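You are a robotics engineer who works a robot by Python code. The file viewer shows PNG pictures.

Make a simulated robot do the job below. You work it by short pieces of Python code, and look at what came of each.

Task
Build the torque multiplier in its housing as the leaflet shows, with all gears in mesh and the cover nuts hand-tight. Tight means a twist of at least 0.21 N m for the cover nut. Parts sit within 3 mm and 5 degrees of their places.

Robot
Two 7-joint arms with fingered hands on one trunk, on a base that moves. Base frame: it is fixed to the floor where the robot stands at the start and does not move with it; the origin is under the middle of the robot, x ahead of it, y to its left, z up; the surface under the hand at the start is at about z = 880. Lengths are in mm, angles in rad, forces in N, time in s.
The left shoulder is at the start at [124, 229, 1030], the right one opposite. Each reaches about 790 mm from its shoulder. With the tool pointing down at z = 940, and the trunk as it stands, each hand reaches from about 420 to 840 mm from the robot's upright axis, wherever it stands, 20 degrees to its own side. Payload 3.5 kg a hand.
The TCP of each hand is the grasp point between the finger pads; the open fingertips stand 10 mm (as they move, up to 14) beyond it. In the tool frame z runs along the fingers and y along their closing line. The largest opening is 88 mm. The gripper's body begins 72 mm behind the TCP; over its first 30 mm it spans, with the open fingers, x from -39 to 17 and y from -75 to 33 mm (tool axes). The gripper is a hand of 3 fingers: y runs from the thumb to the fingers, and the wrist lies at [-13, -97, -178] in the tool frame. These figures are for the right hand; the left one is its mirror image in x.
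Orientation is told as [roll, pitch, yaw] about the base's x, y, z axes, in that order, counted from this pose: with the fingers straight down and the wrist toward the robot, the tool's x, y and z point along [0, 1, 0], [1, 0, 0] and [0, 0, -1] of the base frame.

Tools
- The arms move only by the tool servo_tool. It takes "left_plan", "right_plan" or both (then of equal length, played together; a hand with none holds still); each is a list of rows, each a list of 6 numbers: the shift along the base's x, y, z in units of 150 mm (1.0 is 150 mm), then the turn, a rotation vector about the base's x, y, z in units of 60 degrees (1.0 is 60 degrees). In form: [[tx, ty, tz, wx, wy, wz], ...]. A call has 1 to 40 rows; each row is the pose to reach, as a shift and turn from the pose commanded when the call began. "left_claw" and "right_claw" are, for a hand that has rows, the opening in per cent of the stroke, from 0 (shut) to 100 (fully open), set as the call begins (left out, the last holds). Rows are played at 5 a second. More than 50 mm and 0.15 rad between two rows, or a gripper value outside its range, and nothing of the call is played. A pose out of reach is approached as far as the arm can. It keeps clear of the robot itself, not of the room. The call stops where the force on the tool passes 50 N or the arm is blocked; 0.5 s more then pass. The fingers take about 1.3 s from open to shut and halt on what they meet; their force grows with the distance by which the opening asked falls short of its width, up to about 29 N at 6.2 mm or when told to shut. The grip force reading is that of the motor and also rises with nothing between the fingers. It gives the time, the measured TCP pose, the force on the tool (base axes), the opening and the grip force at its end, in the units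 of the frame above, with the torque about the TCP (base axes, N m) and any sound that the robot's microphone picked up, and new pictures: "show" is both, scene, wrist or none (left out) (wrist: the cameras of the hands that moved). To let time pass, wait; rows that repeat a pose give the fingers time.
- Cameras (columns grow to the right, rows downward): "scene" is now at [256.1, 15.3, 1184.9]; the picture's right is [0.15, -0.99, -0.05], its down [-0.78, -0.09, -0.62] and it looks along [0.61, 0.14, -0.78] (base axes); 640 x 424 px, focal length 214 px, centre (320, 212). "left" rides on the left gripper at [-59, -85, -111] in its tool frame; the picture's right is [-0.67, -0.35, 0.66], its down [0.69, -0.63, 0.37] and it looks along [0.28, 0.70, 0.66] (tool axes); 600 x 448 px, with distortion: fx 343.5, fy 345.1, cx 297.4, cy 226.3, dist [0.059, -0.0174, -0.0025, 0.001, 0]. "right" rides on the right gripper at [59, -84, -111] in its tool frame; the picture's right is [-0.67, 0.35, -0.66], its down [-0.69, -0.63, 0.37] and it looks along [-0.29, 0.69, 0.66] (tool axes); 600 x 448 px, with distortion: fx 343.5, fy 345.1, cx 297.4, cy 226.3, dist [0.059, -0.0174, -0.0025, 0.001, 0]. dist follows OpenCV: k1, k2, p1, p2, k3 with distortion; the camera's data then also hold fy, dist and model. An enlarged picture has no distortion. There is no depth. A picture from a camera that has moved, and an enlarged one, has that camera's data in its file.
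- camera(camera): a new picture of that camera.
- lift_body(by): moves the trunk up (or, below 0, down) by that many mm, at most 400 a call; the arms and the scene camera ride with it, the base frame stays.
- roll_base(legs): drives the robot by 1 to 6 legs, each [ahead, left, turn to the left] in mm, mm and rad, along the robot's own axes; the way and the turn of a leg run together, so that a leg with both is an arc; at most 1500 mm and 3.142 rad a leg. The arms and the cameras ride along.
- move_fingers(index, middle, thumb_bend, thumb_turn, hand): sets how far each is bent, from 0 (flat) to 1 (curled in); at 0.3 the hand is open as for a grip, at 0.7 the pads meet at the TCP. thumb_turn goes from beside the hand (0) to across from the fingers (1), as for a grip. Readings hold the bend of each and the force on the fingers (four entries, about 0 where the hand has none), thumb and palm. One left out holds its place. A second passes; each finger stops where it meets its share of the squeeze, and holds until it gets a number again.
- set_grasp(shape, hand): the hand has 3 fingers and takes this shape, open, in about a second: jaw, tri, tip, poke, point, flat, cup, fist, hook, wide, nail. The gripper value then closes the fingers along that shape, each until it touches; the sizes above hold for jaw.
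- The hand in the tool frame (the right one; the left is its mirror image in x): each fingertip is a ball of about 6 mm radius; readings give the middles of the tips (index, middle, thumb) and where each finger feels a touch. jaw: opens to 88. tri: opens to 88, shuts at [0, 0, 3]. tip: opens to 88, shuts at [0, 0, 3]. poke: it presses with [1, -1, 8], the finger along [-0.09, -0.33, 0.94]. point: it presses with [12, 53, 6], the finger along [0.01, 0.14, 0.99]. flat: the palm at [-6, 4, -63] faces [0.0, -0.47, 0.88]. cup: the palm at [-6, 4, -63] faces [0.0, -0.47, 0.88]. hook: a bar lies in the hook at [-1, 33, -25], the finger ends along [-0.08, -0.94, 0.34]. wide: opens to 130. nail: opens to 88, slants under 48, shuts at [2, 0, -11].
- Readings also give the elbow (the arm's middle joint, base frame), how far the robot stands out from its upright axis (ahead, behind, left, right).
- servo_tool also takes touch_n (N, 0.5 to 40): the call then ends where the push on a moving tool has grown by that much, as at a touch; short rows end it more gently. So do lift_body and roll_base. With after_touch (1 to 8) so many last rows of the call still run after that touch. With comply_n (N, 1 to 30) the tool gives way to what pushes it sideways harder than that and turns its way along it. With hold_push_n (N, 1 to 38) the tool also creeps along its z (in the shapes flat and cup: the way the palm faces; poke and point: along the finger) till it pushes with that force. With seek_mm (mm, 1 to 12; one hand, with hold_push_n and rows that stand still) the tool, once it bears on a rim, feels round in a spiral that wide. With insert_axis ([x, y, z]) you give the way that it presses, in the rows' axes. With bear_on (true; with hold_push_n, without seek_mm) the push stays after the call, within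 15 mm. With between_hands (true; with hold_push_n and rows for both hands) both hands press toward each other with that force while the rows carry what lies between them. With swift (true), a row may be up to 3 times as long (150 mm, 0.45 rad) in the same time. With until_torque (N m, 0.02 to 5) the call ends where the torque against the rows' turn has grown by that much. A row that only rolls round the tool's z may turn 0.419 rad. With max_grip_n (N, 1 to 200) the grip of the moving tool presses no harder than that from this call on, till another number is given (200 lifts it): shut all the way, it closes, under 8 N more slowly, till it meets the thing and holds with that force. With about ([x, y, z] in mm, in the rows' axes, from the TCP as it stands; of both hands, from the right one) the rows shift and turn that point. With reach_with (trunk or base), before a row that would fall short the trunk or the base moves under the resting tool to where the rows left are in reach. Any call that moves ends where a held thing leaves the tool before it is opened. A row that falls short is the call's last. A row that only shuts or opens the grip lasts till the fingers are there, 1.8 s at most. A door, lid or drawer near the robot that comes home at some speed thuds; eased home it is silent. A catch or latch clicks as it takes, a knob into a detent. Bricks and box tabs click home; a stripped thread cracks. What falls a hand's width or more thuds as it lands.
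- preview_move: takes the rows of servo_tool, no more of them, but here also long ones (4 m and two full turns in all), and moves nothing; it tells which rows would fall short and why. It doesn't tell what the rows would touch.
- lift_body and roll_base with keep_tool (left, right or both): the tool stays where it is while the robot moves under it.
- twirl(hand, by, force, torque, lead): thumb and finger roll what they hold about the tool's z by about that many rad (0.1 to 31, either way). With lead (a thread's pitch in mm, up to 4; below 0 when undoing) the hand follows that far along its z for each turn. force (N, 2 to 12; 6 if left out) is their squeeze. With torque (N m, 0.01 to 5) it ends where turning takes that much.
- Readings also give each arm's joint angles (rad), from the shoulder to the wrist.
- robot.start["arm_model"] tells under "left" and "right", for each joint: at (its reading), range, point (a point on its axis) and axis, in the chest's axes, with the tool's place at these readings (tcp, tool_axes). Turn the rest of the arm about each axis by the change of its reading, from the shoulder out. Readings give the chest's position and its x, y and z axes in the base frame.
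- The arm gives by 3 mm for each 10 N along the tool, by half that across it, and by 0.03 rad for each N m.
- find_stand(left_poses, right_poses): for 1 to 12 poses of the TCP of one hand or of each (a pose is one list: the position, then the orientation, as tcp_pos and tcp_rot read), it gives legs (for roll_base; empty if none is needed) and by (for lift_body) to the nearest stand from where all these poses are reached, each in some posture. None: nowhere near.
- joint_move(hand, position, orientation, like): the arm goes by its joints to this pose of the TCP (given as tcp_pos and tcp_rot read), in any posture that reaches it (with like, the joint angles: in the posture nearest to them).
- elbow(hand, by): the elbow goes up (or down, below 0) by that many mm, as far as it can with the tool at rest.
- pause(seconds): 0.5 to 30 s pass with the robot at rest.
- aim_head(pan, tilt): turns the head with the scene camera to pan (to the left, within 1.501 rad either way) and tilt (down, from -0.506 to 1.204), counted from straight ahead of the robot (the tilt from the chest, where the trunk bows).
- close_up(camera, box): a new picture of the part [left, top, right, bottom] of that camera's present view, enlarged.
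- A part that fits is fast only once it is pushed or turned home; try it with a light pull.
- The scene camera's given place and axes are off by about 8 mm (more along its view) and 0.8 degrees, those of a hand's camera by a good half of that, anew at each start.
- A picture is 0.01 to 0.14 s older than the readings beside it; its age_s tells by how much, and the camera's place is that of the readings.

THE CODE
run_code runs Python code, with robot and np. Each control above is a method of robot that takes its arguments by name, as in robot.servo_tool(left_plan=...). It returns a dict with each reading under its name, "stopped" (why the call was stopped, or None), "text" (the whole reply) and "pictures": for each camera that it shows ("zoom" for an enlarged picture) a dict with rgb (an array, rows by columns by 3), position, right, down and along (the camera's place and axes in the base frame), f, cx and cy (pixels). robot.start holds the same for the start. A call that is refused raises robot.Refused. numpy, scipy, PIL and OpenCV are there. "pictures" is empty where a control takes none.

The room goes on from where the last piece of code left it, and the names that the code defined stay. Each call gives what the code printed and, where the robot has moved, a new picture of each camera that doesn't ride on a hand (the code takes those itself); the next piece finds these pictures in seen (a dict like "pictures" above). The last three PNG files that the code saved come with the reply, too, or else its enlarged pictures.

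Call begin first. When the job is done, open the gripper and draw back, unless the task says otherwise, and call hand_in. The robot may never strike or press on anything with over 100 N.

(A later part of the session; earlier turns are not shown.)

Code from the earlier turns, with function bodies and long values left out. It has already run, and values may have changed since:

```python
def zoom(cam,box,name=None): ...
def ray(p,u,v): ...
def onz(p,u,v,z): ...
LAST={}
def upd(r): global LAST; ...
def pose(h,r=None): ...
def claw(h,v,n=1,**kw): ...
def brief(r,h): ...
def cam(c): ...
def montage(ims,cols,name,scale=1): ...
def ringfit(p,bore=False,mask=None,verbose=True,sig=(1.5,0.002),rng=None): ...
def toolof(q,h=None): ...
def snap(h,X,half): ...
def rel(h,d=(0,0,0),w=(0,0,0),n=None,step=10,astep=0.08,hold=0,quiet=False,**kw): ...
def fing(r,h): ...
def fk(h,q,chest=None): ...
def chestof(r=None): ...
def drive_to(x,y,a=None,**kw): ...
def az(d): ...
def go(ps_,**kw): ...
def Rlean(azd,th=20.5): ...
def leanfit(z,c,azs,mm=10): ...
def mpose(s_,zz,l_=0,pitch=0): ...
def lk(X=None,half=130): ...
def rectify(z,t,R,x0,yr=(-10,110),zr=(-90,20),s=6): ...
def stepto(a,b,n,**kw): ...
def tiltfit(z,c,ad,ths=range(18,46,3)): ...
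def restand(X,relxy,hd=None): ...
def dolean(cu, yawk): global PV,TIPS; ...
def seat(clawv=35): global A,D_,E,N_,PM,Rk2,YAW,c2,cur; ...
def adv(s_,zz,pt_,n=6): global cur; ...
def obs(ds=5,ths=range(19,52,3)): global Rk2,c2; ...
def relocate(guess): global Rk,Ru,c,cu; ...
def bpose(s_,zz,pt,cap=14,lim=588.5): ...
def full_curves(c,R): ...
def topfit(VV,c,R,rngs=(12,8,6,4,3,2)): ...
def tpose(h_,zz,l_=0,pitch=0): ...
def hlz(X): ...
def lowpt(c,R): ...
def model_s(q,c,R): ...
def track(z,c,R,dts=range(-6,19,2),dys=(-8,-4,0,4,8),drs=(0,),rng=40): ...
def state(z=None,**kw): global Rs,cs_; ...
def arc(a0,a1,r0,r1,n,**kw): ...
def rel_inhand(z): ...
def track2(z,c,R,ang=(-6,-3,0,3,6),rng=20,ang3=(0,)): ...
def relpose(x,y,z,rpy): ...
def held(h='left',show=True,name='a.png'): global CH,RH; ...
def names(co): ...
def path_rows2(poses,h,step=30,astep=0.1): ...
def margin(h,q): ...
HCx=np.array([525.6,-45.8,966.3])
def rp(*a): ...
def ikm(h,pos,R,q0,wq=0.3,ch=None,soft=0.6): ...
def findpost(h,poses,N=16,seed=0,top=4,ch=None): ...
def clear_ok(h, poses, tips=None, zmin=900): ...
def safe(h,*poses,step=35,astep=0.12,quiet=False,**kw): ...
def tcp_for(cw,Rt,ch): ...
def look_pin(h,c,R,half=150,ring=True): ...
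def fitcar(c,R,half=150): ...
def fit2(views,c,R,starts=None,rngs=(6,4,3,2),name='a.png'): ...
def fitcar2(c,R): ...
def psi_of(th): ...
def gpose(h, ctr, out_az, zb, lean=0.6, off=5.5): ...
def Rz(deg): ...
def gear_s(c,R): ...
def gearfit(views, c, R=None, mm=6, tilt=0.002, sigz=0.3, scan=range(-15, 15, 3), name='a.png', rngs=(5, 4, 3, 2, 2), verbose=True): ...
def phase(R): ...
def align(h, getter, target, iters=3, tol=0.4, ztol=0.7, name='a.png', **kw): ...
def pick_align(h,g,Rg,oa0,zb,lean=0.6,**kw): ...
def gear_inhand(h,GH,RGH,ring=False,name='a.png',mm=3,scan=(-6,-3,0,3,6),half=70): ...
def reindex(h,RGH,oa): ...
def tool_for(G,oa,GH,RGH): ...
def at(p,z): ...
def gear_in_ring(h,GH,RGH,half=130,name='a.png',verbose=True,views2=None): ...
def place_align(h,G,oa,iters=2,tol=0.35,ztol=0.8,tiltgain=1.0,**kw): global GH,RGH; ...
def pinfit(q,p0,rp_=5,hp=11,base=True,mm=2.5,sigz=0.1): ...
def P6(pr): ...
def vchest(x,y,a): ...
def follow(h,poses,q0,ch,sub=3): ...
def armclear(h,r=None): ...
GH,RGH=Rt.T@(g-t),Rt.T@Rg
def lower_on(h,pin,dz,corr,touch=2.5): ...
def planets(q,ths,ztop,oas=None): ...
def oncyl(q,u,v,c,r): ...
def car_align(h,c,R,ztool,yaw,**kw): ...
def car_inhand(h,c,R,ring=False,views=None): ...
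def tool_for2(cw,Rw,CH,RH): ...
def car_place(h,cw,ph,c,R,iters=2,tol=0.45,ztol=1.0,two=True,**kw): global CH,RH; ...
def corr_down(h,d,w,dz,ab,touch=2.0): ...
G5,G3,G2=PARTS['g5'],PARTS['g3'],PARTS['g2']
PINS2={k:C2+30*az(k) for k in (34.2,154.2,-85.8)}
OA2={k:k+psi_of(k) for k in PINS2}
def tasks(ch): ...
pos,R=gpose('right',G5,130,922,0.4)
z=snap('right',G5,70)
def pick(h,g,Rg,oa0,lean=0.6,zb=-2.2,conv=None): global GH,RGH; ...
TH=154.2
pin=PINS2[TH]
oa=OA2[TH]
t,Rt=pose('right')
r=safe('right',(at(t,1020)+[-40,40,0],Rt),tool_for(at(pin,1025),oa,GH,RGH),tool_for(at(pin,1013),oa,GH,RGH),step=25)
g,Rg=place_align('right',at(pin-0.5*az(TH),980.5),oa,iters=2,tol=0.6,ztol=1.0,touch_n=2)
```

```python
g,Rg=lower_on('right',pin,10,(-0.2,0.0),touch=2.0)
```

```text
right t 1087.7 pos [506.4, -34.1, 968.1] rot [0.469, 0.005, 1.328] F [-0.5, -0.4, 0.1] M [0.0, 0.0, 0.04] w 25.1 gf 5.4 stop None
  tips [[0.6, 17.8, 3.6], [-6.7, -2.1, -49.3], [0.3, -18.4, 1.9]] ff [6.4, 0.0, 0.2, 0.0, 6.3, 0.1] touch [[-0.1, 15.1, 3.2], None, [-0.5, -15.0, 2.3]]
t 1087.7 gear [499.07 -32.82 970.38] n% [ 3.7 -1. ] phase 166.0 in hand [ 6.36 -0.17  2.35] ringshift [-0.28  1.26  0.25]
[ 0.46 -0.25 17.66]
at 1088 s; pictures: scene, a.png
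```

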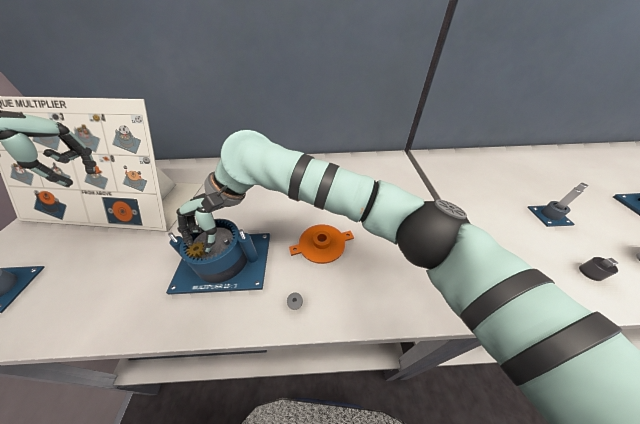

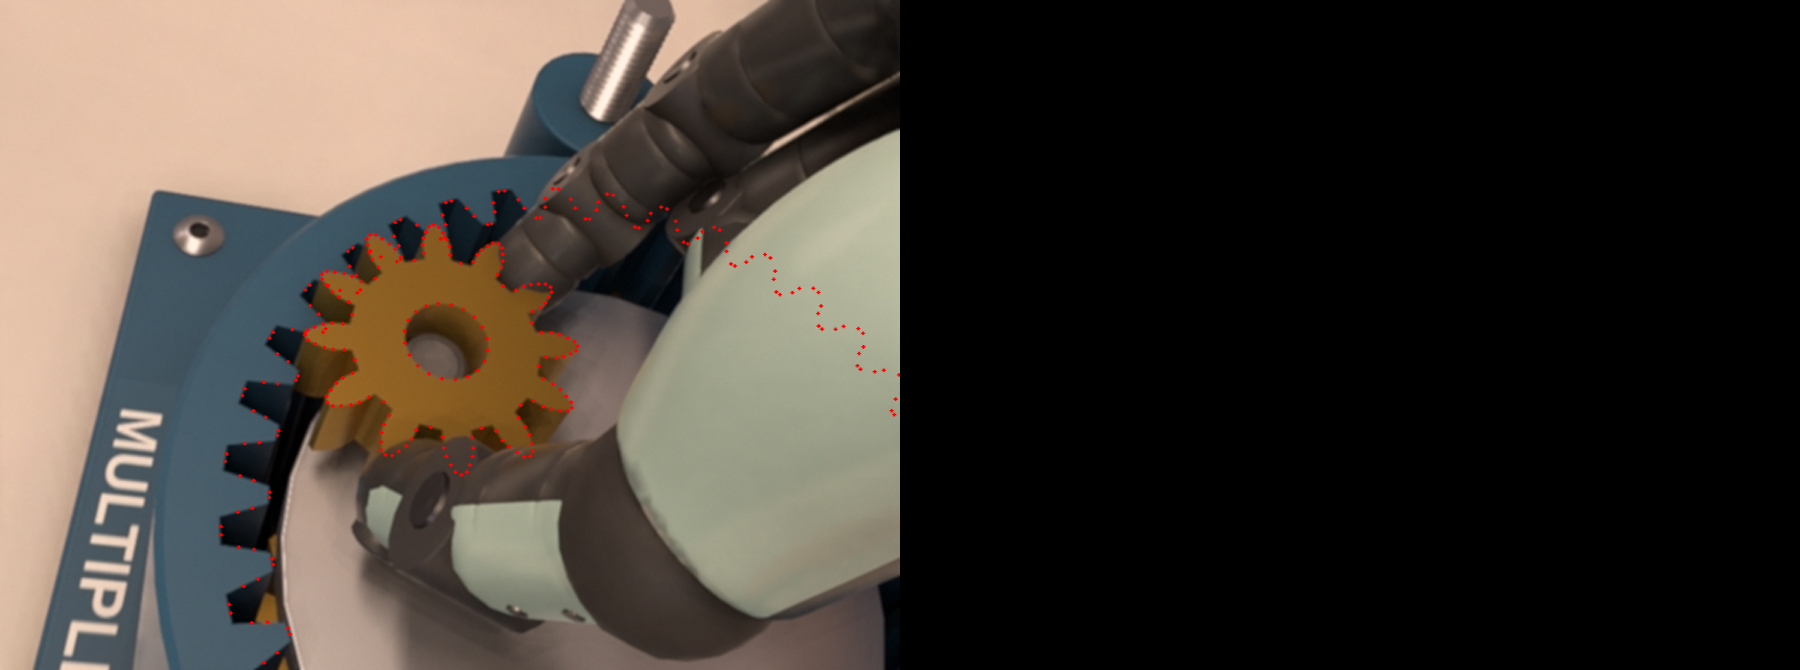

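```python
def release(h,oa,down=2):
    if down: r=rel(h,[0,0,-down],n=2,touch_n=2.0)
    r=claw(h,35,n=3);brief(r,h);fing(r,h)
    r=rel(h,[0,0,12]-1.5*az(oa),n=4,touch_n=3)
    r=rel(h,[0,0,35]-5*az(oa),step=8,touch_n=3)
release('right',oa)
r=safe('right',(np.array([540,-130,1050.]),rp(0.3,0,1.2)))
q=ringfit(snap('right',at(HCx,960),110),rng=14)[0]
PU=planets(q,(154.2,),964.7)
for k in (34.2,-85.8):
    X=pinfit(q,PINS2[k])[0];print(k,X,X-PINS2[k])
```

```text
right t 1088.4 pos [507.2, -35.1, 967.1] rot [0.469, 0.005, 1.328] F [-1.3, -0.5, -0.8] M [-0.01, 0.0, 0.0] w 25.4 gf 5.0 stop None
right t 1089.9 pos [505.2, -34.1, 968.3] rot [0.469, 0.005, 1.328] F [-0.9, 0.0, -0.3] M [0.01, 0.03, -0.02] w 31.0 gf 0.0 stop None
  tips [[0.4, 20.9, 3.0], [-6.8, -3.4, -42.2], [0.1, -21.6, 1.8]] ff [0.2, 0.0, 0.0, 0.0, 0.0, 0.0] touch None
right t 1091.2 pos [506.3, -34.5, 979.0] rot [0.469, 0.005, 1.326] F [0.9, -0.9, 0.3] M [-0.01, 0.01, -0.01] w 31.9 gf 0.1 stop None
right t 1092.9 pos [512.1, -36.4, 1013.7] rot [0.469, 0.007, 1.328] F [0.5, 0.3, -0.2] M [-0.01, 0.0, -0.01] w 31.9 gf 0.0 stop None
right t 1094.1 pos [537.3, -128.1, 1051.0] rot [0.3, -0.009, 1.2] F [0.1, 0.7, -0.1] M [0.02, 0.0, -0.02] w 31.7 gf 0.1 stop None
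  q [1.782, 0.389, -0.976, 1.499, 2.037, -1.377, 0.763]
n 286 median px 0.16 inl 0.99
 ring shift [-0.08  0.68 -0.27] turn deg [-0.03  0.07 -0.07]
[498.59 -33.12 965.12] az 154.8 r 29.8 n% [ 1.26 -0.51] phase 166.5 ideal 164.4
34.2 [550.84 -28.87 952.73] [ 0.4  -0.11  0.01]
-85.8 [527.85 -75.57 952.71] [ 0.02 -0.03 -0.01]
at 1094 s; pictures: scene, a.png
```

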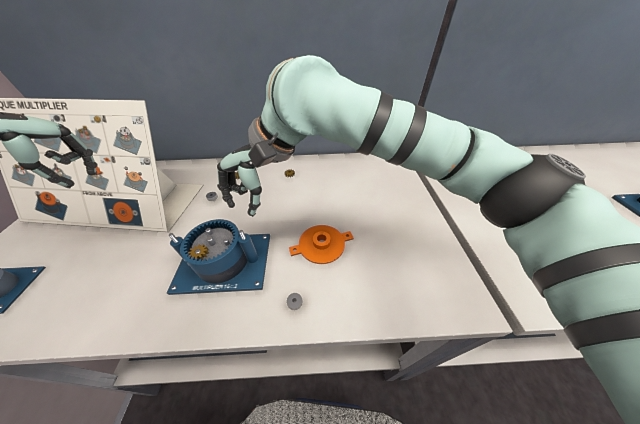

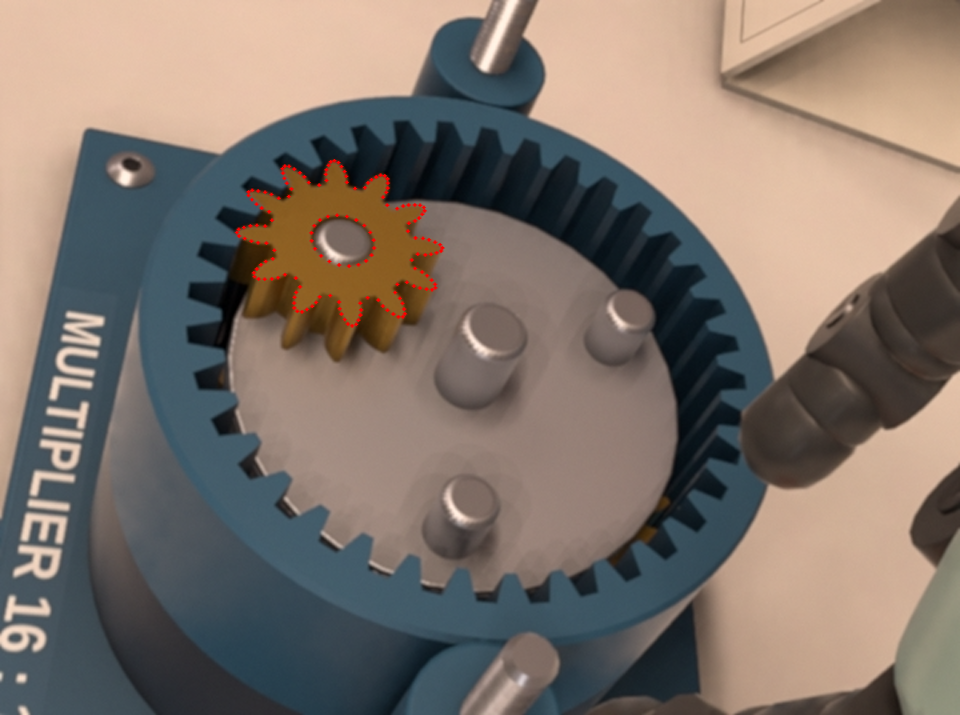

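```python
r=safe('right',(np.array([570,-380,1090.]),rp(0,0,0.9)))
r=claw('left',46,n=1)
r=safe('left',(np.array([600,-20,1080.]),rp(-0.2,0,0)),gpose('left',G3,-70,990,0.45));armclear('left')
```

```text
right t 1096.1 pos [574.4, -381.7, 1090.5] rot [0.001, 0.002, 0.898] F [-0.6, 0.2, 1.3] M [-0.01, 0.03, -0.01] w 31.7 gf 0.1 stop None
  q [1.71, 1.147, -0.901, 2.021, 2.103, -1.518, 0.881]
left t 1101.1 pos [859.4, -122.4, 991.0] rot [-0.453, 0.002, 0.352] F [0.1, -1.4, -0.2] M [-0.01, -0.01, 0.0] w 38.8 gf 0.0 stop None
  q [1.733, 0.909, -1.379, 1.117, 1.625, -1.007, 1.489]
 elbow [ 478.   60. 1150.] wrist [ 733.  -72. 1151.] [ 771.  -79. 1112.] [('stud1', 164), ('stud2', 206), ('ring', 190)]
at 1101 s; pictures: scene
```

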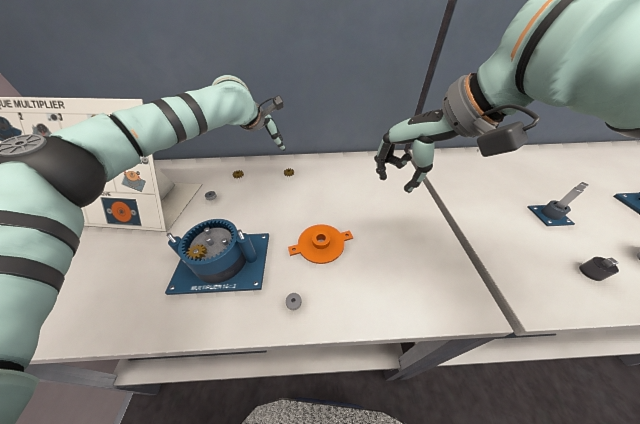

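```python
ps=seen['scene'];print('back edge',onz(ps,290,155,880),'gear',onz(ps,289,172,886))
pos,R=gpose('left',G3,-70,922,0.45)
r=safe('left',(pos-15*R[:,1],R),step=15,touch_n=4);armclear('left')
z=snap('left',G3,70)
g,Rg=gearfit([z],G3,mm=9,sigz=2);print(g,phase(Rg))
```

```text
back edge [ 985.93 -108.36  880.  ] gear [ 873.4  -127.57  886.  ]
left t 1104.9 pos [845.0, -129.8, 925.8] rot [-0.446, 0.0, 0.349] F [-0.7, -0.2, 0.5] M [-0.03, 0.01, 0.02] w 38.8 gf 0.1 stop None
  q [1.63, 0.908, -1.412, 1.213, 1.447, -0.911, 1.611]
 elbow [ 477.   69. 1121.] wrist [ 721.  -79. 1085.] [ 758.  -85. 1045.] [('stud1', 127), ('stud2', 169), ('ring', 151)]
n 151 median px 0.11 inl 0.98
[ 862.55 -131.15  890.73] -12.841366764907162
at 1105 s; pictures: scene, a.png
```

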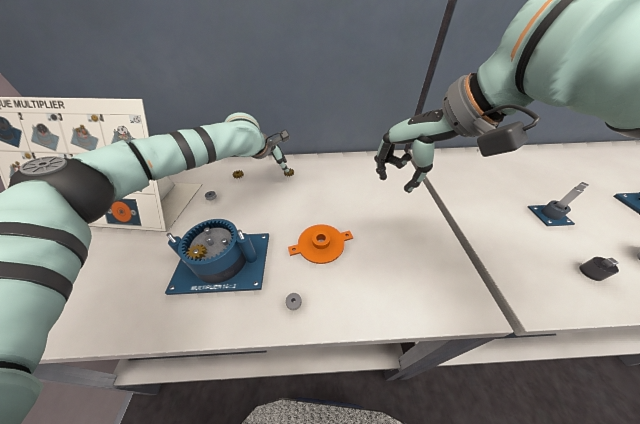

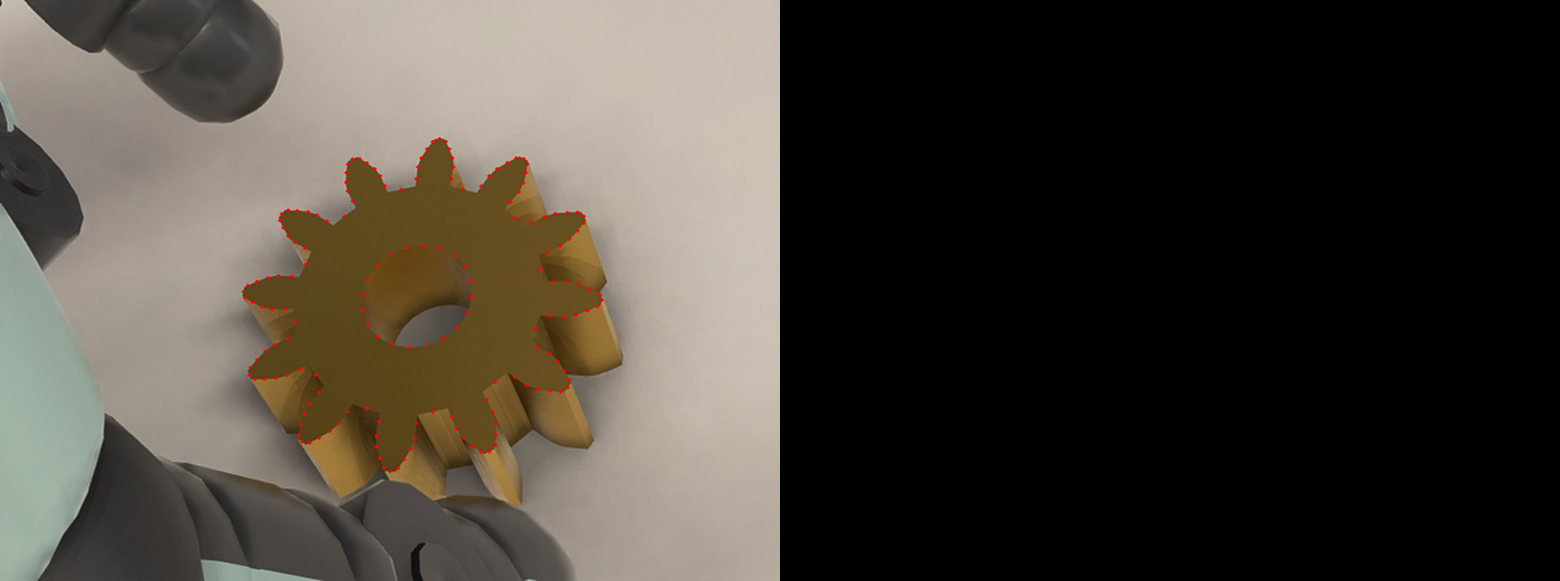

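```python
TH=-85.8;pin=PINS2[TH];oa=OA2[TH]
for b in [(114,-305,0),(40,-305,0),(0,-305,0)]:
    print(b,follow('left',[gpose('left',pin,oa,1025,0.48),gpose('left',pin,oa,966,0.48)],np.array(LAST['left_joint angles']),vchest(*b))[0])
pick('left',g,Rg,-73,lean=0.45,zb=-1.8)
```

```text
(114, -305, 0) [0.02 0.03]
(40, -305, 0) [0.22 0.22]
(0, -305, 0) [0.36 0.35]
 err [ 15.04   4.6  -20.52] [-0.19 -0.23 -2.81]
 err [-0.74 -0.67 -0.36] [0.14 0.07 0.05]
 err [-0.38 -0.57  0.94] [0.12 0.12 0.03]
 err [ -0.37  -0.57 -12.88] [0.12 0.12 0.03]
 err [ 0.39  0.38 -0.91] [-0.44  0.04  0.03]
 err [0.38 0.   0.23] [ 0.17 -0.05  0.09]
[ 863.87 -130.86  891.4 ] -12.839486008269779
  tips [[-0.3, 25.6, 3.8], [8.4, -3.0, -39.5], [0.0, -27.1, 3.3]] ff [0.0, 0.1, 0.1, 0.0, 0.1, 0.1] touch None
left t 1111.5 pos [861.6, -123.7, 890.6] rot [-0.452, 0.001, 0.298] F [-0.1, -0.1, -0.3] M [0.01, -0.01, -0.03] w 25.4 gf 5.5 stop None
  tips [[-0.2, 17.8, 2.5], [7.1, -2.8, -47.3], [0.3, -19.2, 2.3]] ff [5.8, 0.0, 0.0, 0.0, 5.7, 0.0] touch [[0.1, 15.2, 3.4], None, [-0.5, -16.3, 2.1]]
left t 1112.5 pos [861.2, -124.1, 901.3] rot [-0.452, 0.001, 0.3] F [0.1, 0.0, -0.1] M [-0.02, 0.01, -0.02] w 25.3 gf 5.7 stop None
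n 143 median px 0.14 inl 0.95
t 1112.5 in hand [-5.79  0.08  3.  ] normal(world) [ 1.8 -2.8 99.9] phase -13.2
at 1113 s; pictures: scene, a.png
```

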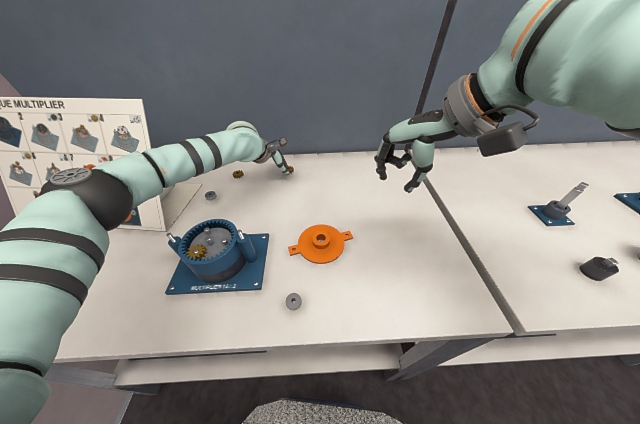

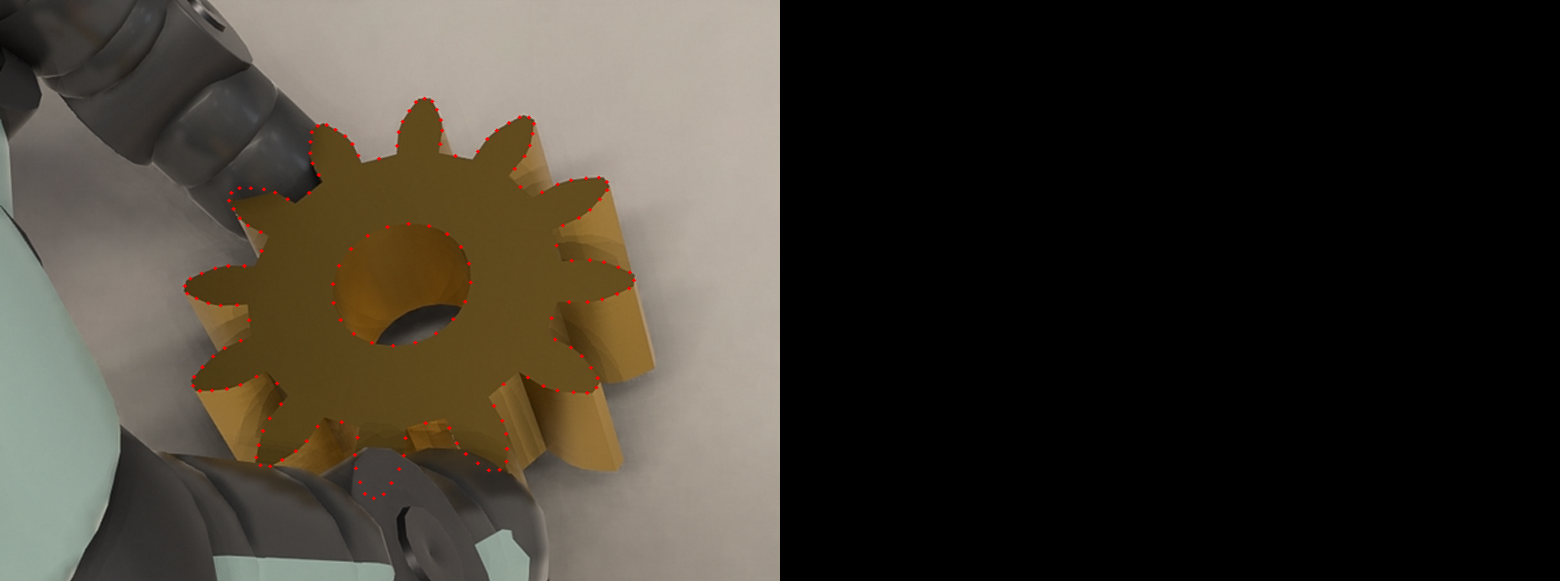

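```python
t,Rt=pose('left')
r=rel('left',[0,0,20],n=2,quiet=True)
r=safe('left',(at(t,1025)+[-90,30,0],Rt),step=25)
r=upd(robot.roll_base(legs=[[-130,0,0]]));print(r['robot x, y, heading'],r['stopped']);brief(r,'left')
r=safe('left',tool_for(at(pin,1025),oa,GH,RGH),tool_for(at(pin,1013),oa,GH,RGH),step=25);fing(r,'left');armclear('left')
g,Rg=place_align('left',at(pin-0.5*az(TH),988),oa,iters=1,tol=0.6,ztol=2,touch_n=2)
g,Rg=place_align('left',at(pin-0.5*az(TH),980.5),oa,iters=2,tol=0.6,ztol=1.0,touch_n=2)
brief(LAST,'left');print(g-12*Rg[:,2]-pin)
```

```text
left t 1114.9 pos [772.5, -92.9, 1023.7] rot [-0.453, 0.001, 0.3] F [0.1, 0.0, -0.8] M [0.0, 0.03, -0.01] w 24.5 gf 5.6 stop None
  q [1.74, 1.243, -1.356, 1.611, 1.62, -1.079, 1.653]
[-14.2, -297.1, -0.004] None
left t 1116.7 pos [642.7, -95.1, 1024.1] rot [-0.453, 0.002, 0.298] F [0.0, -0.3, -0.3] M [0.0, -0.01, 0.05] w 24.5 gf 5.8 stop None
left t 1118.4 pos [525.8, -69.2, 1013.9] rot [-0.481, -0.013, 0.278] F [0.4, 0.2, -0.7] M [-0.01, -0.01, 0.01] w 24.5 gf 5.5 stop None
  q [1.649, 1.604, -1.319, 2.136, 1.497, -1.028, 1.855]
  tips [[-0.5, 17.0, 3.1], [6.9, -2.5, -48.4], [0.5, -19.5, 2.1]] ff [6.0, 0.0, 0.1, 0.0, 5.6, 0.0] touch [[-0.4, 14.2, 3.1], None, [0.5, -16.2, 2.3]]
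 elbow [ 202.  200. 1186.] wrist [ 401.   -6. 1167.] [ 439.  -16. 1128.] [('stud1', 165), ('stud2', 195), ('ring', 179)]
t 1118.4 gear [ 527.5   -76.17 1014.08] n% [-0.7 -5.2] phase -74.8 in hand [-5.62 -0.38  3.16] ringshift [-0.86 -0.8   0.17]
   err [  0.28   1.13 -26.08] [-2.99  0.4   0.48]
t 1120.3 gear [527.29 -73.72 988.66] n% [-0.2 -0. ] phase -74.5 in hand [-5.61 -0.39  3.15] ringshift [-0.69 -0.95  0.13]
   err [ 0.5  -1.32 -0.66] [-0.    0.11  0.13]
t 1120.3 gear [527.28 -73.72 988.67] n% [-0.2 -0. ] phase -74.5 in hand [-5.62 -0.39  3.15] ringshift [-0.69 -0.96  0.14]
   err [ 0.51 -1.32 -8.17] [-0.    0.11  0.13]
t 1121.6 gear [527.27 -75.04 980.52] n% [0.4 0.5] phase -73.1 in hand [-6.01 -0.05  3.16] ringshift [-0.66 -1.3  -1.22]
   err [ 0.52 -0.   -0.02] [ 0.28 -0.22 -1.24]
t 1122.4 gear [528.37 -75.33 981.09] n% [0.7 0.5] phase -74.5 in hand [-5.93 -0.1   3.07] ringshift [-0.31 -0.84 -0.78]
   err [-0.58  0.29 -0.59] [ 0.31 -0.42  0.23]
left t 1122.4 pos [527.2, -68.6, 980.5] rot [-0.526, 0.009, 0.268] F [0.0, -0.5, -0.5] M [-0.05, -0.02, 0.0] w 23.6 gf 5.5 stop None
[ 0.46  0.15 16.37]
at 1122 s; pictures: scene, a.png
```

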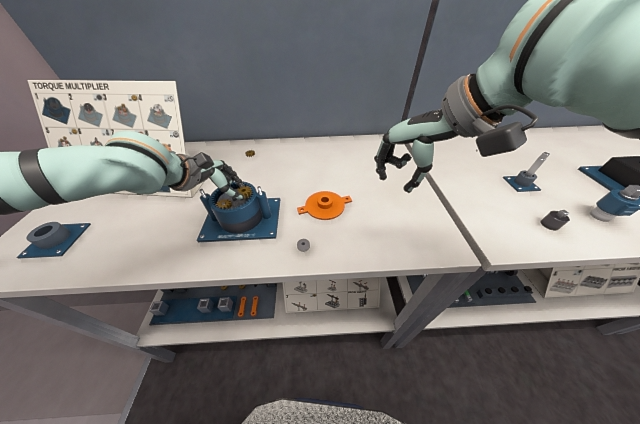

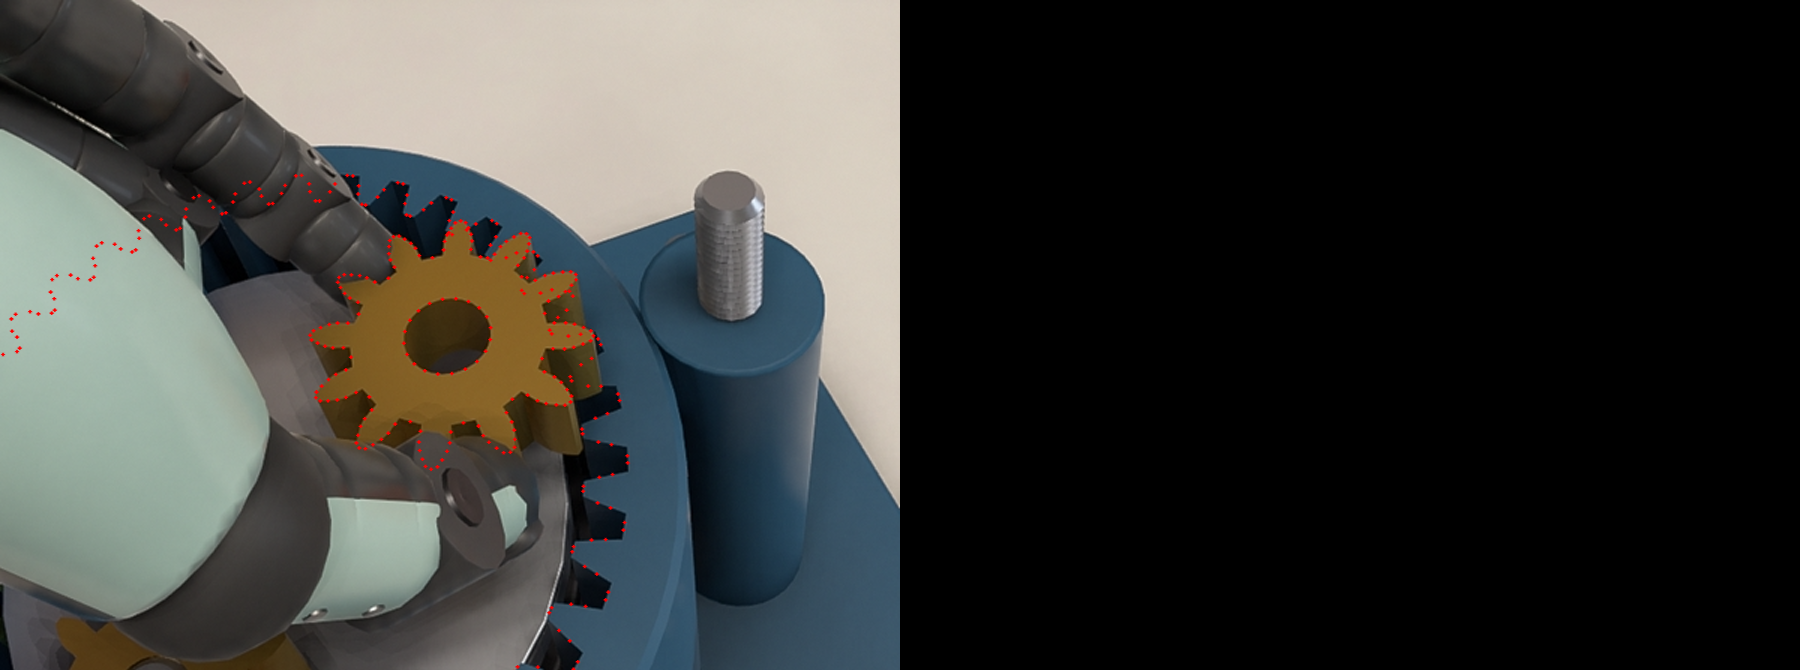

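```python
QS2=ringfit(snap('left',np.array([534.9,-105,975]),110),rng=14)[0]
g,Rg=lower_on('left',pin,10.5,(-0.3,0.2),touch=2.0)
```

```text
n 55 median px 0.10 inl 0.96
 ring shift [-0.27 -0.74 -0.76] turn deg [-0.    0.02  0.  ]
left t 1125.2 pos [526.4, -69.2, 968.4] rot [-0.526, 0.009, 0.27] F [-0.2, 1.0, -0.2] M [0.01, 0.05, 0.0] w 23.9 gf 5.2 stop None
  tips [[-0.3, 17.9, 2.4], [6.9, -2.5, -48.4], [0.8, -18.9, 2.0]] ff [7.6, 0.0, 0.1, 0.1, 6.3, 0.0] touch [[0.3, 15.3, 3.1], None, [1.2, -14.6, 1.7]]
t 1125.2 gear [527.62 -75.37 969.36] n% [-0.6  0.3] phase -76.3 in hand [-5.29 -0.19  2.79] ringshift [ 0.69 -1.22  1.14]
[-0.21  0.17 16.64]
at 1125 s; pictures: scene, a.png
```

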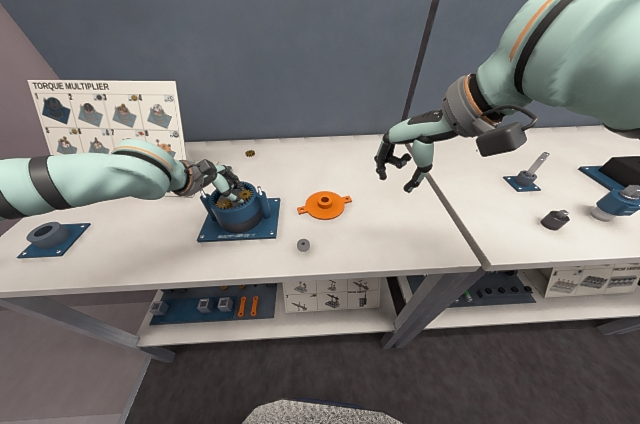

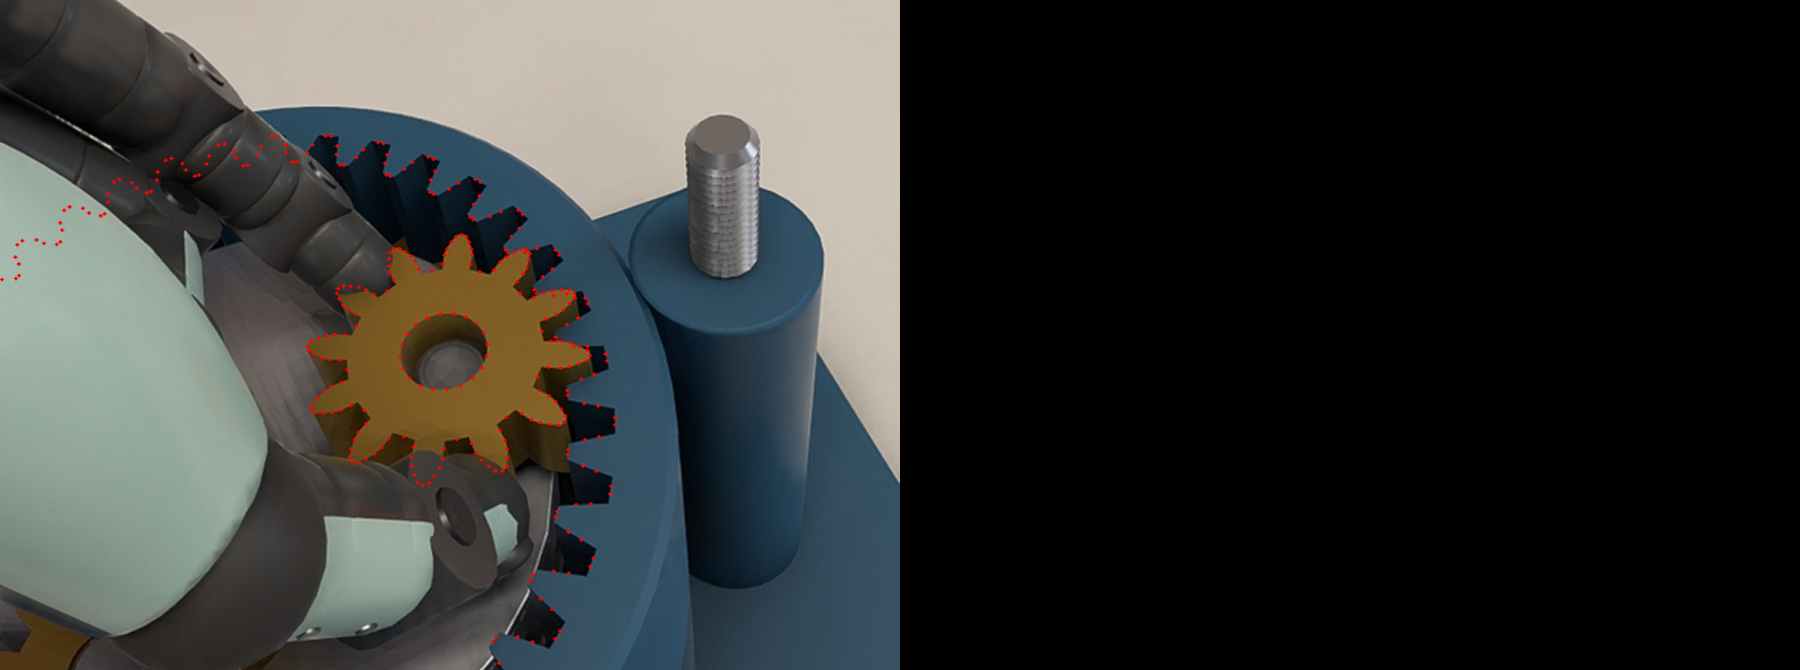

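```python
release('left',oa,down=1)
r=safe('left',(np.array([540,-60,1060.]),rp(0,0,0.1)))
ps=cam('scene');B0=onz(ps,185,195,880);print('leaflet foot',B0)
o,d=ray(ps,176,81)
for zz in (1100,1130,1160,1190): print(zz,o+d*(zz-o[2])/d[2])
zs=zoom('scene',[140,60,300,220]);montage([zs['rgb']],1,'a.png')
```

```text
left t 1126.0 pos [527.0, -68.8, 968.1] rot [-0.526, 0.009, 0.268] F [0.1, 0.1, -0.6] M [0.0, 0.01, 0.0] w 24.1 gf 5.9 stop None
left t 1127.4 pos [527.0, -68.3, 968.1] rot [-0.526, 0.009, 0.268] F [-0.3, 1.5, -0.3] M [-0.04, -0.03, -0.01] w 31.4 gf 0.0 stop None
  tips [[-0.3, 21.4, 2.5], [6.9, -3.8, -44.4], [0.7, -22.5, 1.8]] ff [0.0, 0.0, 0.0, 0.1, 0.7, 0.0] touch [None, None, [-2.5, -29.3, 4.5]]
left t 1128.7 pos [526.9, -67.1, 979.7] rot [-0.526, 0.009, 0.268] F [0.6, 0.9, 1.0] M [0.01, 0.02, -0.02] w 32.3 gf 0.1 stop None
left t 1130.4 pos [524.0, -62.7, 1015.3] rot [-0.526, 0.009, 0.268] F [0.6, 0.6, 0.3] M [0.02, 0.03, -0.02] w 32.3 gf 0.1 stop None
left t 1132.0 pos [540.4, -61.4, 1059.8] rot [0.001, -0.001, 0.097] F [0.3, 0.3, -0.7] M [-0.01, 0.01, -0.01] w 32.3 gf 0.1 stop None
  q [1.932, 1.408, -1.389, 1.93, 1.826, -1.553, 1.571]
leaflet foot [615.33 159.69 880.  ]
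1100 [ 911.7   244.34 1100.  ]
1130 [ 798.8   162.13 1130.  ]
1160 [ 685.9    79.91 1160.  ]
1190 [ 573.    -2.3 1190. ]
at 1132 s; pictures: scene, a.png
```

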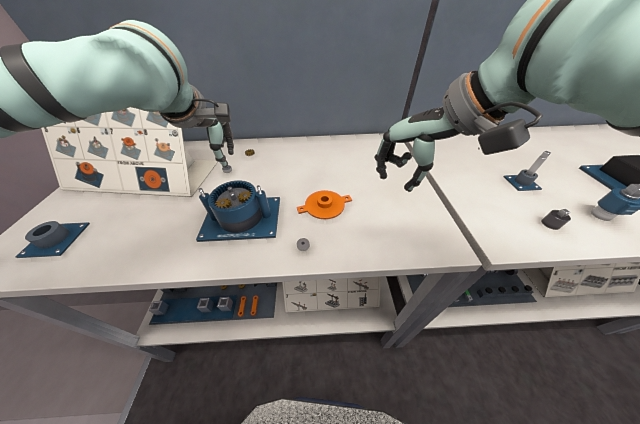

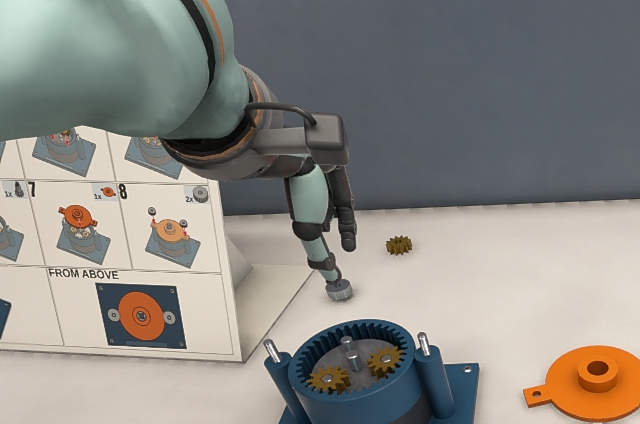

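```python
def armclear(h,r=None):
    r=r or LAST
    pts=fk(h,np.array(r[h+'_joint angles']),chestof())[2]
    seg=[pts[1]+(pts[3]-pts[1])*s for s in (0.5,0.75)]+[pts[3]+(pts[5]-pts[3])*s for s in np.linspace(0,1,12)]+[pts[5]+(pts[6]-pts[5])*s for s in (0.5,1)]
    out=[]
    for nm,X in dict(stud1=[516.8,18.7,987],stud2=[534.9,-111.1,987],hub=[525.6,-45.8,1000]).items():
        out.append((nm,round(min(np.linalg.norm(a-np.array(X)) for a in seg))))
    L=[np.array([607+83*s,135+yy,880+280*s]) for s in np.linspace(0,1,12) for yy in (0,60,120,200)]
    out.append(('leaflet',round(min(np.linalg.norm(a-b) for a in seg for b in L))))
    print(' elbow',pts[3].round(),'wrist',pts[5].round(),out)
r=drive_to(115,-310,0.0)
r=claw('left',46,n=1)
r=safe('left',gpose('right',G2,110,1010,0));armclear('left')
pos,R=gpose('right',G2,110,925,0)
r=safe('left',(pos-15*R[:,1],R),step=15,touch_n=4);armclear('left')
z=snap('left',G2,70)
g,Rg=gearfit([z],G2,mm=10,sigz=2);print(g,phase(Rg))
```

```text
base [115.3, -313.9, -0.002] None
left t 1136.4 pos [840.4, 27.4, 1011.3] rot [0.0, 0.004, 0.348] F [-0.3, -0.7, -0.8] M [-0.01, 0.01, -0.02] w 39.6 gf 0.0 stop None
  q [1.768, 1.009, -1.363, 0.941, 1.7, -1.37, 1.133]
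 elbow [ 463.   71. 1163.] wrist [ 742.    7. 1192.] [('stud1', 185), ('stud2', 246), ('hub', 198), ('leaflet', 115)]
left t 1140.4 pos [827.7, 22.1, 927.8] rot [-0.002, -0.003, 0.348] F [0.0, 0.0, 0.3] M [-0.03, 0.02, 0.01] w 39.6 gf 0.1 stop None
  q [1.653, 1.052, -1.445, 1.121, 1.559, -1.196, 1.269]
 elbow [ 456.   90. 1136.] wrist [ 728.    1. 1109.] [('stud1', 150), ('stud2', 215), ('hub', 166), ('leaflet', 111)]
n 155 median px 0.10 inl 0.99
[843.59  35.24 890.82] -0.6048398044896479
at 1140 s; pictures: scene, a.png
```

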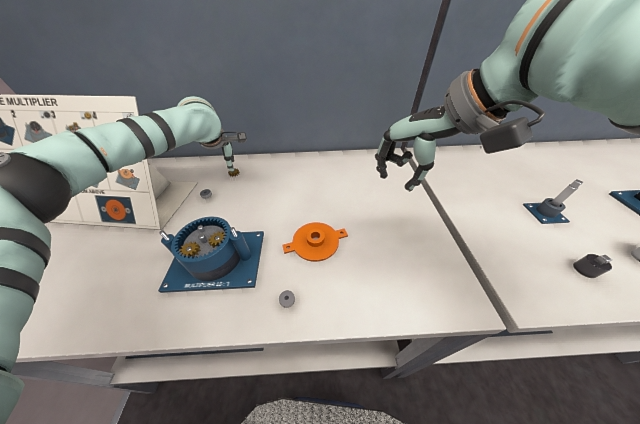

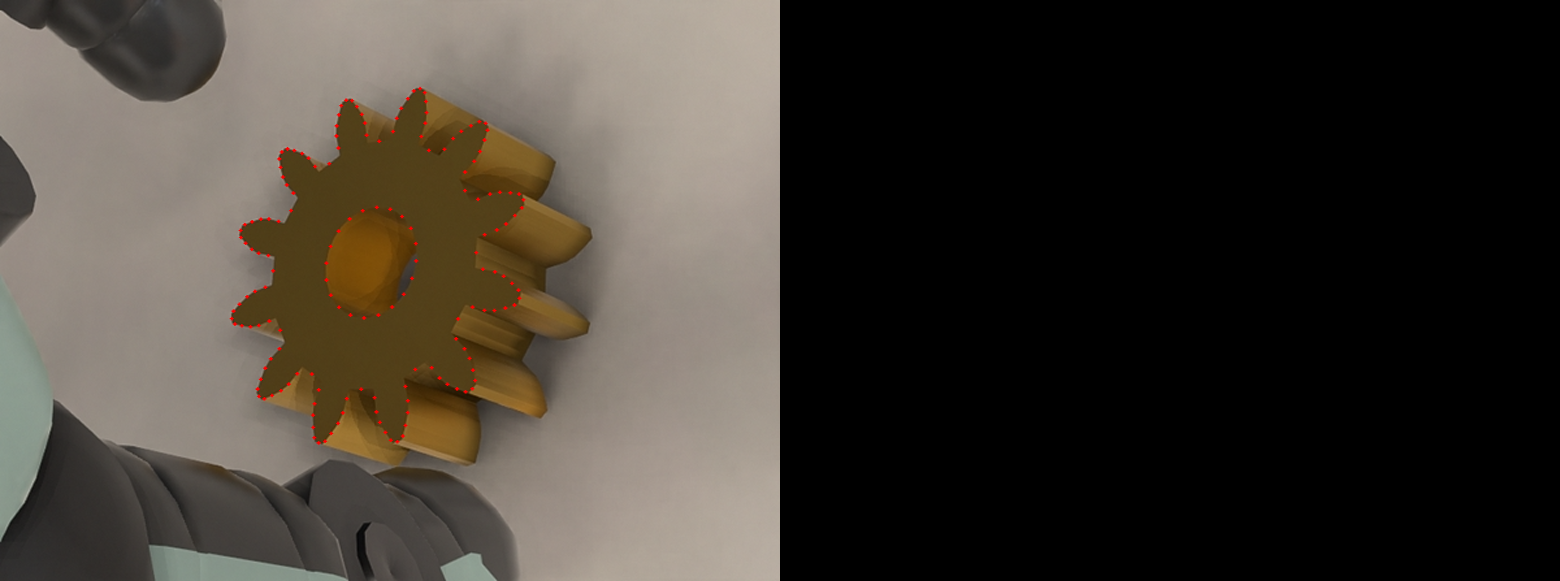

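```python
pick('left',g,Rg,119,lean=0.0,zb=-3,conv='right');armclear('left')
TH=34.2;pin=PINS2[TH]+[0.2,0,0];oa=OA2[TH]
t,Rt=pose('left')
r=rel('left',[0,0,20],n=2,quiet=True)
r=safe('left',(at(t,1025)+[-80,-40,0],Rt),step=25);armclear('left')
r=upd(robot.roll_base(legs=[[-100,0,0]]));print(r['robot x, y, heading'],r['stopped']);brief(r,'left')
r=safe('left',tool_for(at(pin,1025),oa,GH,RGH),tool_for(at(pin,1015),oa,GH,RGH),step=25);fing(r,'left');armclear('left')
g,Rg=place_align('left',at(pin-0.5*az(TH),988),oa,iters=1,tol=0.6,ztol=2,touch_n=2)
```

```text
err [ 16.59   8.78 -21.78] [-0.    0.23  9.41]
 err [-1.46 -1.04 -0.25] [ 0.04 -0.18  0.17]
 err [0.34 0.45 0.54] [-0.07  0.32 -0.12]
 err [  0.37   0.51 -14.54] [-0.07  0.32 -0.11]
 err [-0.43 -0.14 -1.35] [ 0.08 -0.45 -0.06]
 err [ 0.09 -0.15  0.55] [ 0.01  0.05 -0.08]
[841.6   33.96 891.66] -0.5610598339654399
  tips [[0.1, 26.1, 2.9], [7.3, -3.1, -40.1], [0.7, -25.5, 1.9]] ff [0.1, 0.0, 0.1, 0.1, 0.0, 0.0] touch None
left t 1147.4 pos [843.0, 29.6, 891.4] rot [0.0, 0.0, 0.513] F [-1.0, -0.2, 0.3] M [0.03, 0.0, -0.02] w 24.7 gf 3.1 stop None
  tips [[-0.2, 18.7, 3.0], [6.7, -3.1, -44.7], [-0.5, -18.9, 2.5]] ff [3.6, 0.0, 0.1, 0.1, 3.3, 0.0] touch [[0.0, 15.8, 2.8], None, [-0.1, -14.9, 3.6]]
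left t 1148.3 pos [843.4, 28.9, 900.0] rot [0.0, 0.002, 0.513] F [-0.1, 0.5, -0.4] M [0.01, 0.01, 0.02] w 24.7 gf 3.1 stop None
n 105 median px 0.14 inl 0.92
t 1148.3 in hand [ 6.28  0.83 -0.24] normal(world) [ -2.   2. 100.] phase -0.2
 elbow [ 474.   64. 1118.] wrist [ 750.   -6. 1081.] [('stud1', 128), ('stud2', 194), ('hub', 143), ('leaflet', 118)]
left t 1150.9 pos [763.4, -9.8, 1025.3] rot [-0.001, -0.002, 0.513] F [0.2, 0.3, 0.0] M [0.0, 0.02, 0.01] w 23.0 gf 3.0 stop None
  q [1.871, 1.201, -1.471, 1.475, 1.719, -1.606, 1.731]
 elbow [ 428.  109. 1197.] wrist [ 669.  -47. 1208.] [('stud1', 216), ('stud2', 252), ('hub', 217), ('leaflet', 166)]
[11.5, -310.1, -0.006] None
left t 1152.6 pos [665.3, -11.6, 1025.2] rot [0.0, 0.002, 0.512] F [0.8, -0.7, -1.2] M [-0.02, 0.01, 0.01] w 25.8 gf 3.0 stop None
left t 1155.5 pos [543.6, -31.9, 1013.1] rot [0.024, 0.003, -0.775] F [-0.2, 0.7, -0.4] M [0.01, 0.02, 0.02] w 21.8 gf 3.2 stop None
  q [1.541, 1.595, -1.143, 1.847, 2.197, -1.147, 0.147]
  tips [[-0.3, 18.7, 3.9], [7.0, -2.4, -47.1], [-0.1, -18.7, 3.0]] ff [5.2, 0.0, 0.0, 0.1, 5.2, 0.0] touch [[-0.2, 15.5, 4.1], None, [0.5, -15.3, 3.2]]
 elbow [ 230.  190. 1174.] wrist [ 476.   42. 1195.] [('stud1', 165), ('stud2', 213), ('hub', 167), ('leaflet', 213)]
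t 1155.5 gear [ 549.07  -29.02 1012.93] n% [5.3 3.8] phase 46.1 in hand [6.39 1.32 0.96] ringshift [0.53 0.5  0.35]
   err [  1.15  -0.02 -24.93] [ 2.17 -3.07 -0.39]
t 1157.8 gear [551.41 -28.36 988.68] n% [1.3 0.1] phase 45.3 in hand [6.17 1.1  0.75] ringshift [ 0.18  0.19 -1.25]
   err [-1.19 -0.68 -0.68] [ 0.06 -0.77  0.37]
at 1158 s; pictures: scene, a.png
```

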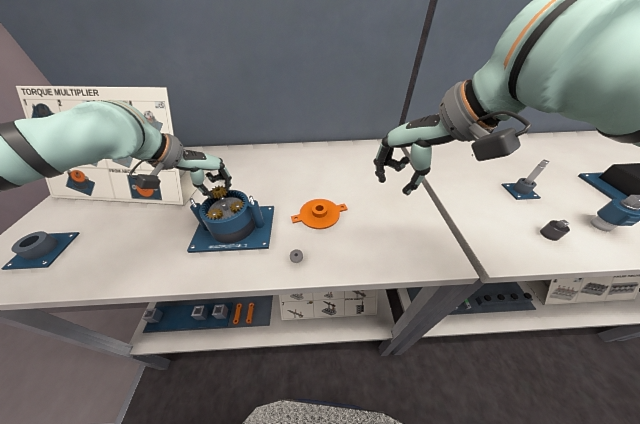

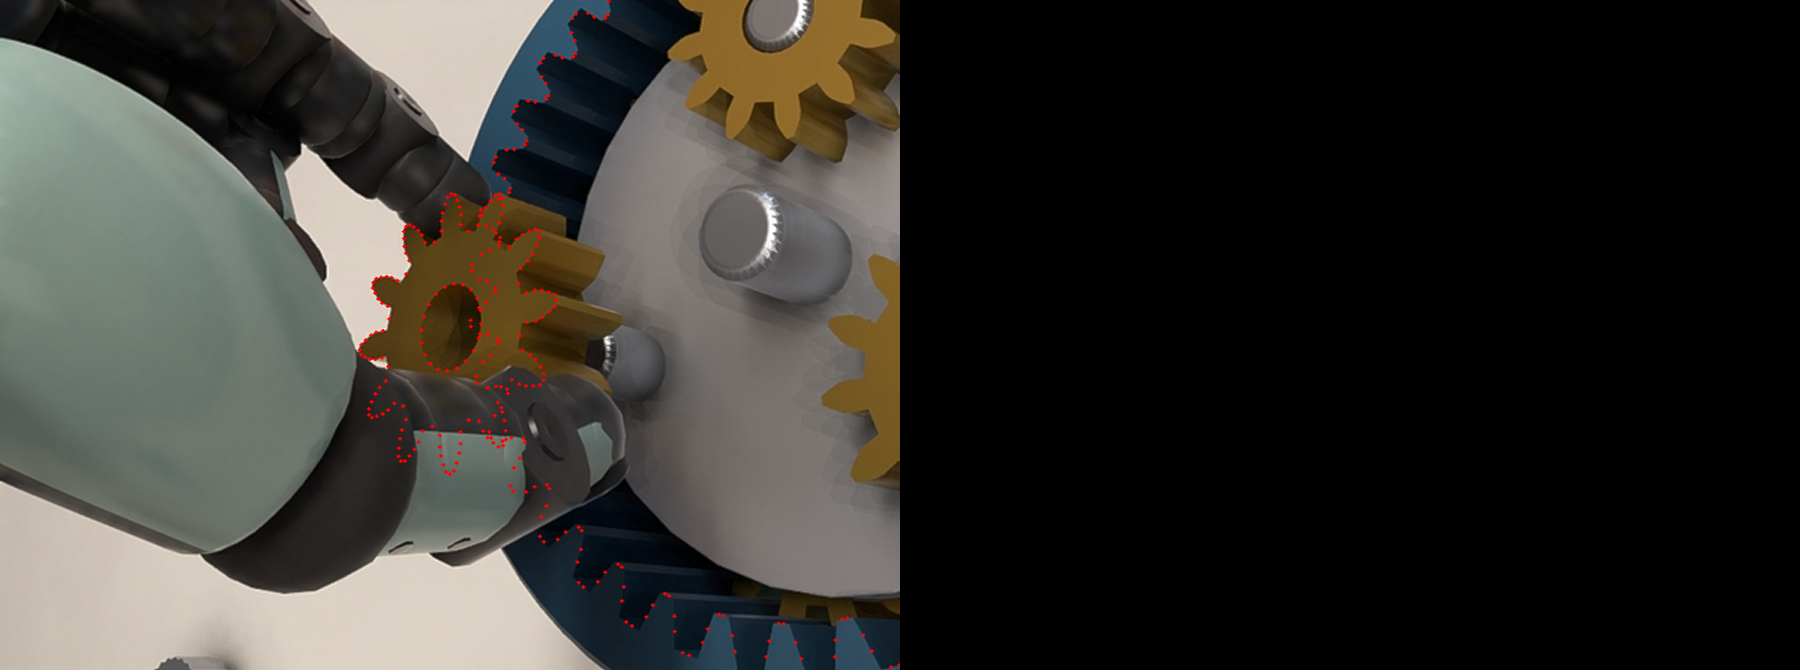

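```python
r=safe('right',(np.array([560,-200,1050.]),rp(0,0,1.35)))
def rview(X,half=70): return ringfit(snap('right',X,half),rng=25,verbose=False)[0]
g,Rg,t,Rt,q=gear_in_ring('left',GH,RGH,views2=[rview(at(pin,975),90)]);GH,RGH=Rt.T@(g-t),Rt.T@Rg;print(g-12*Rg[:,2]-pin)
```

```text
right t 1159.7 pos [560.2, -197.5, 1050.3] rot [0.005, 0.006, 1.346] F [-0.1, 0.1, 0.2] M [-0.01, 0.0, 0.0] w 31.7 gf 0.1 stop None
  q [1.796, 0.382, -0.93, 1.136, 2.059, -1.524, 0.208]
t 1159.7 gear [550.41 -26.68 989.25] n% [2.1 0.8] phase 45.3 in hand [ 5.71  0.38 -0.08] ringshift [0.67 1.19 0.34]
[-0.48  1.98 24.53]
at 1160 s; pictures: scene, a.png
```

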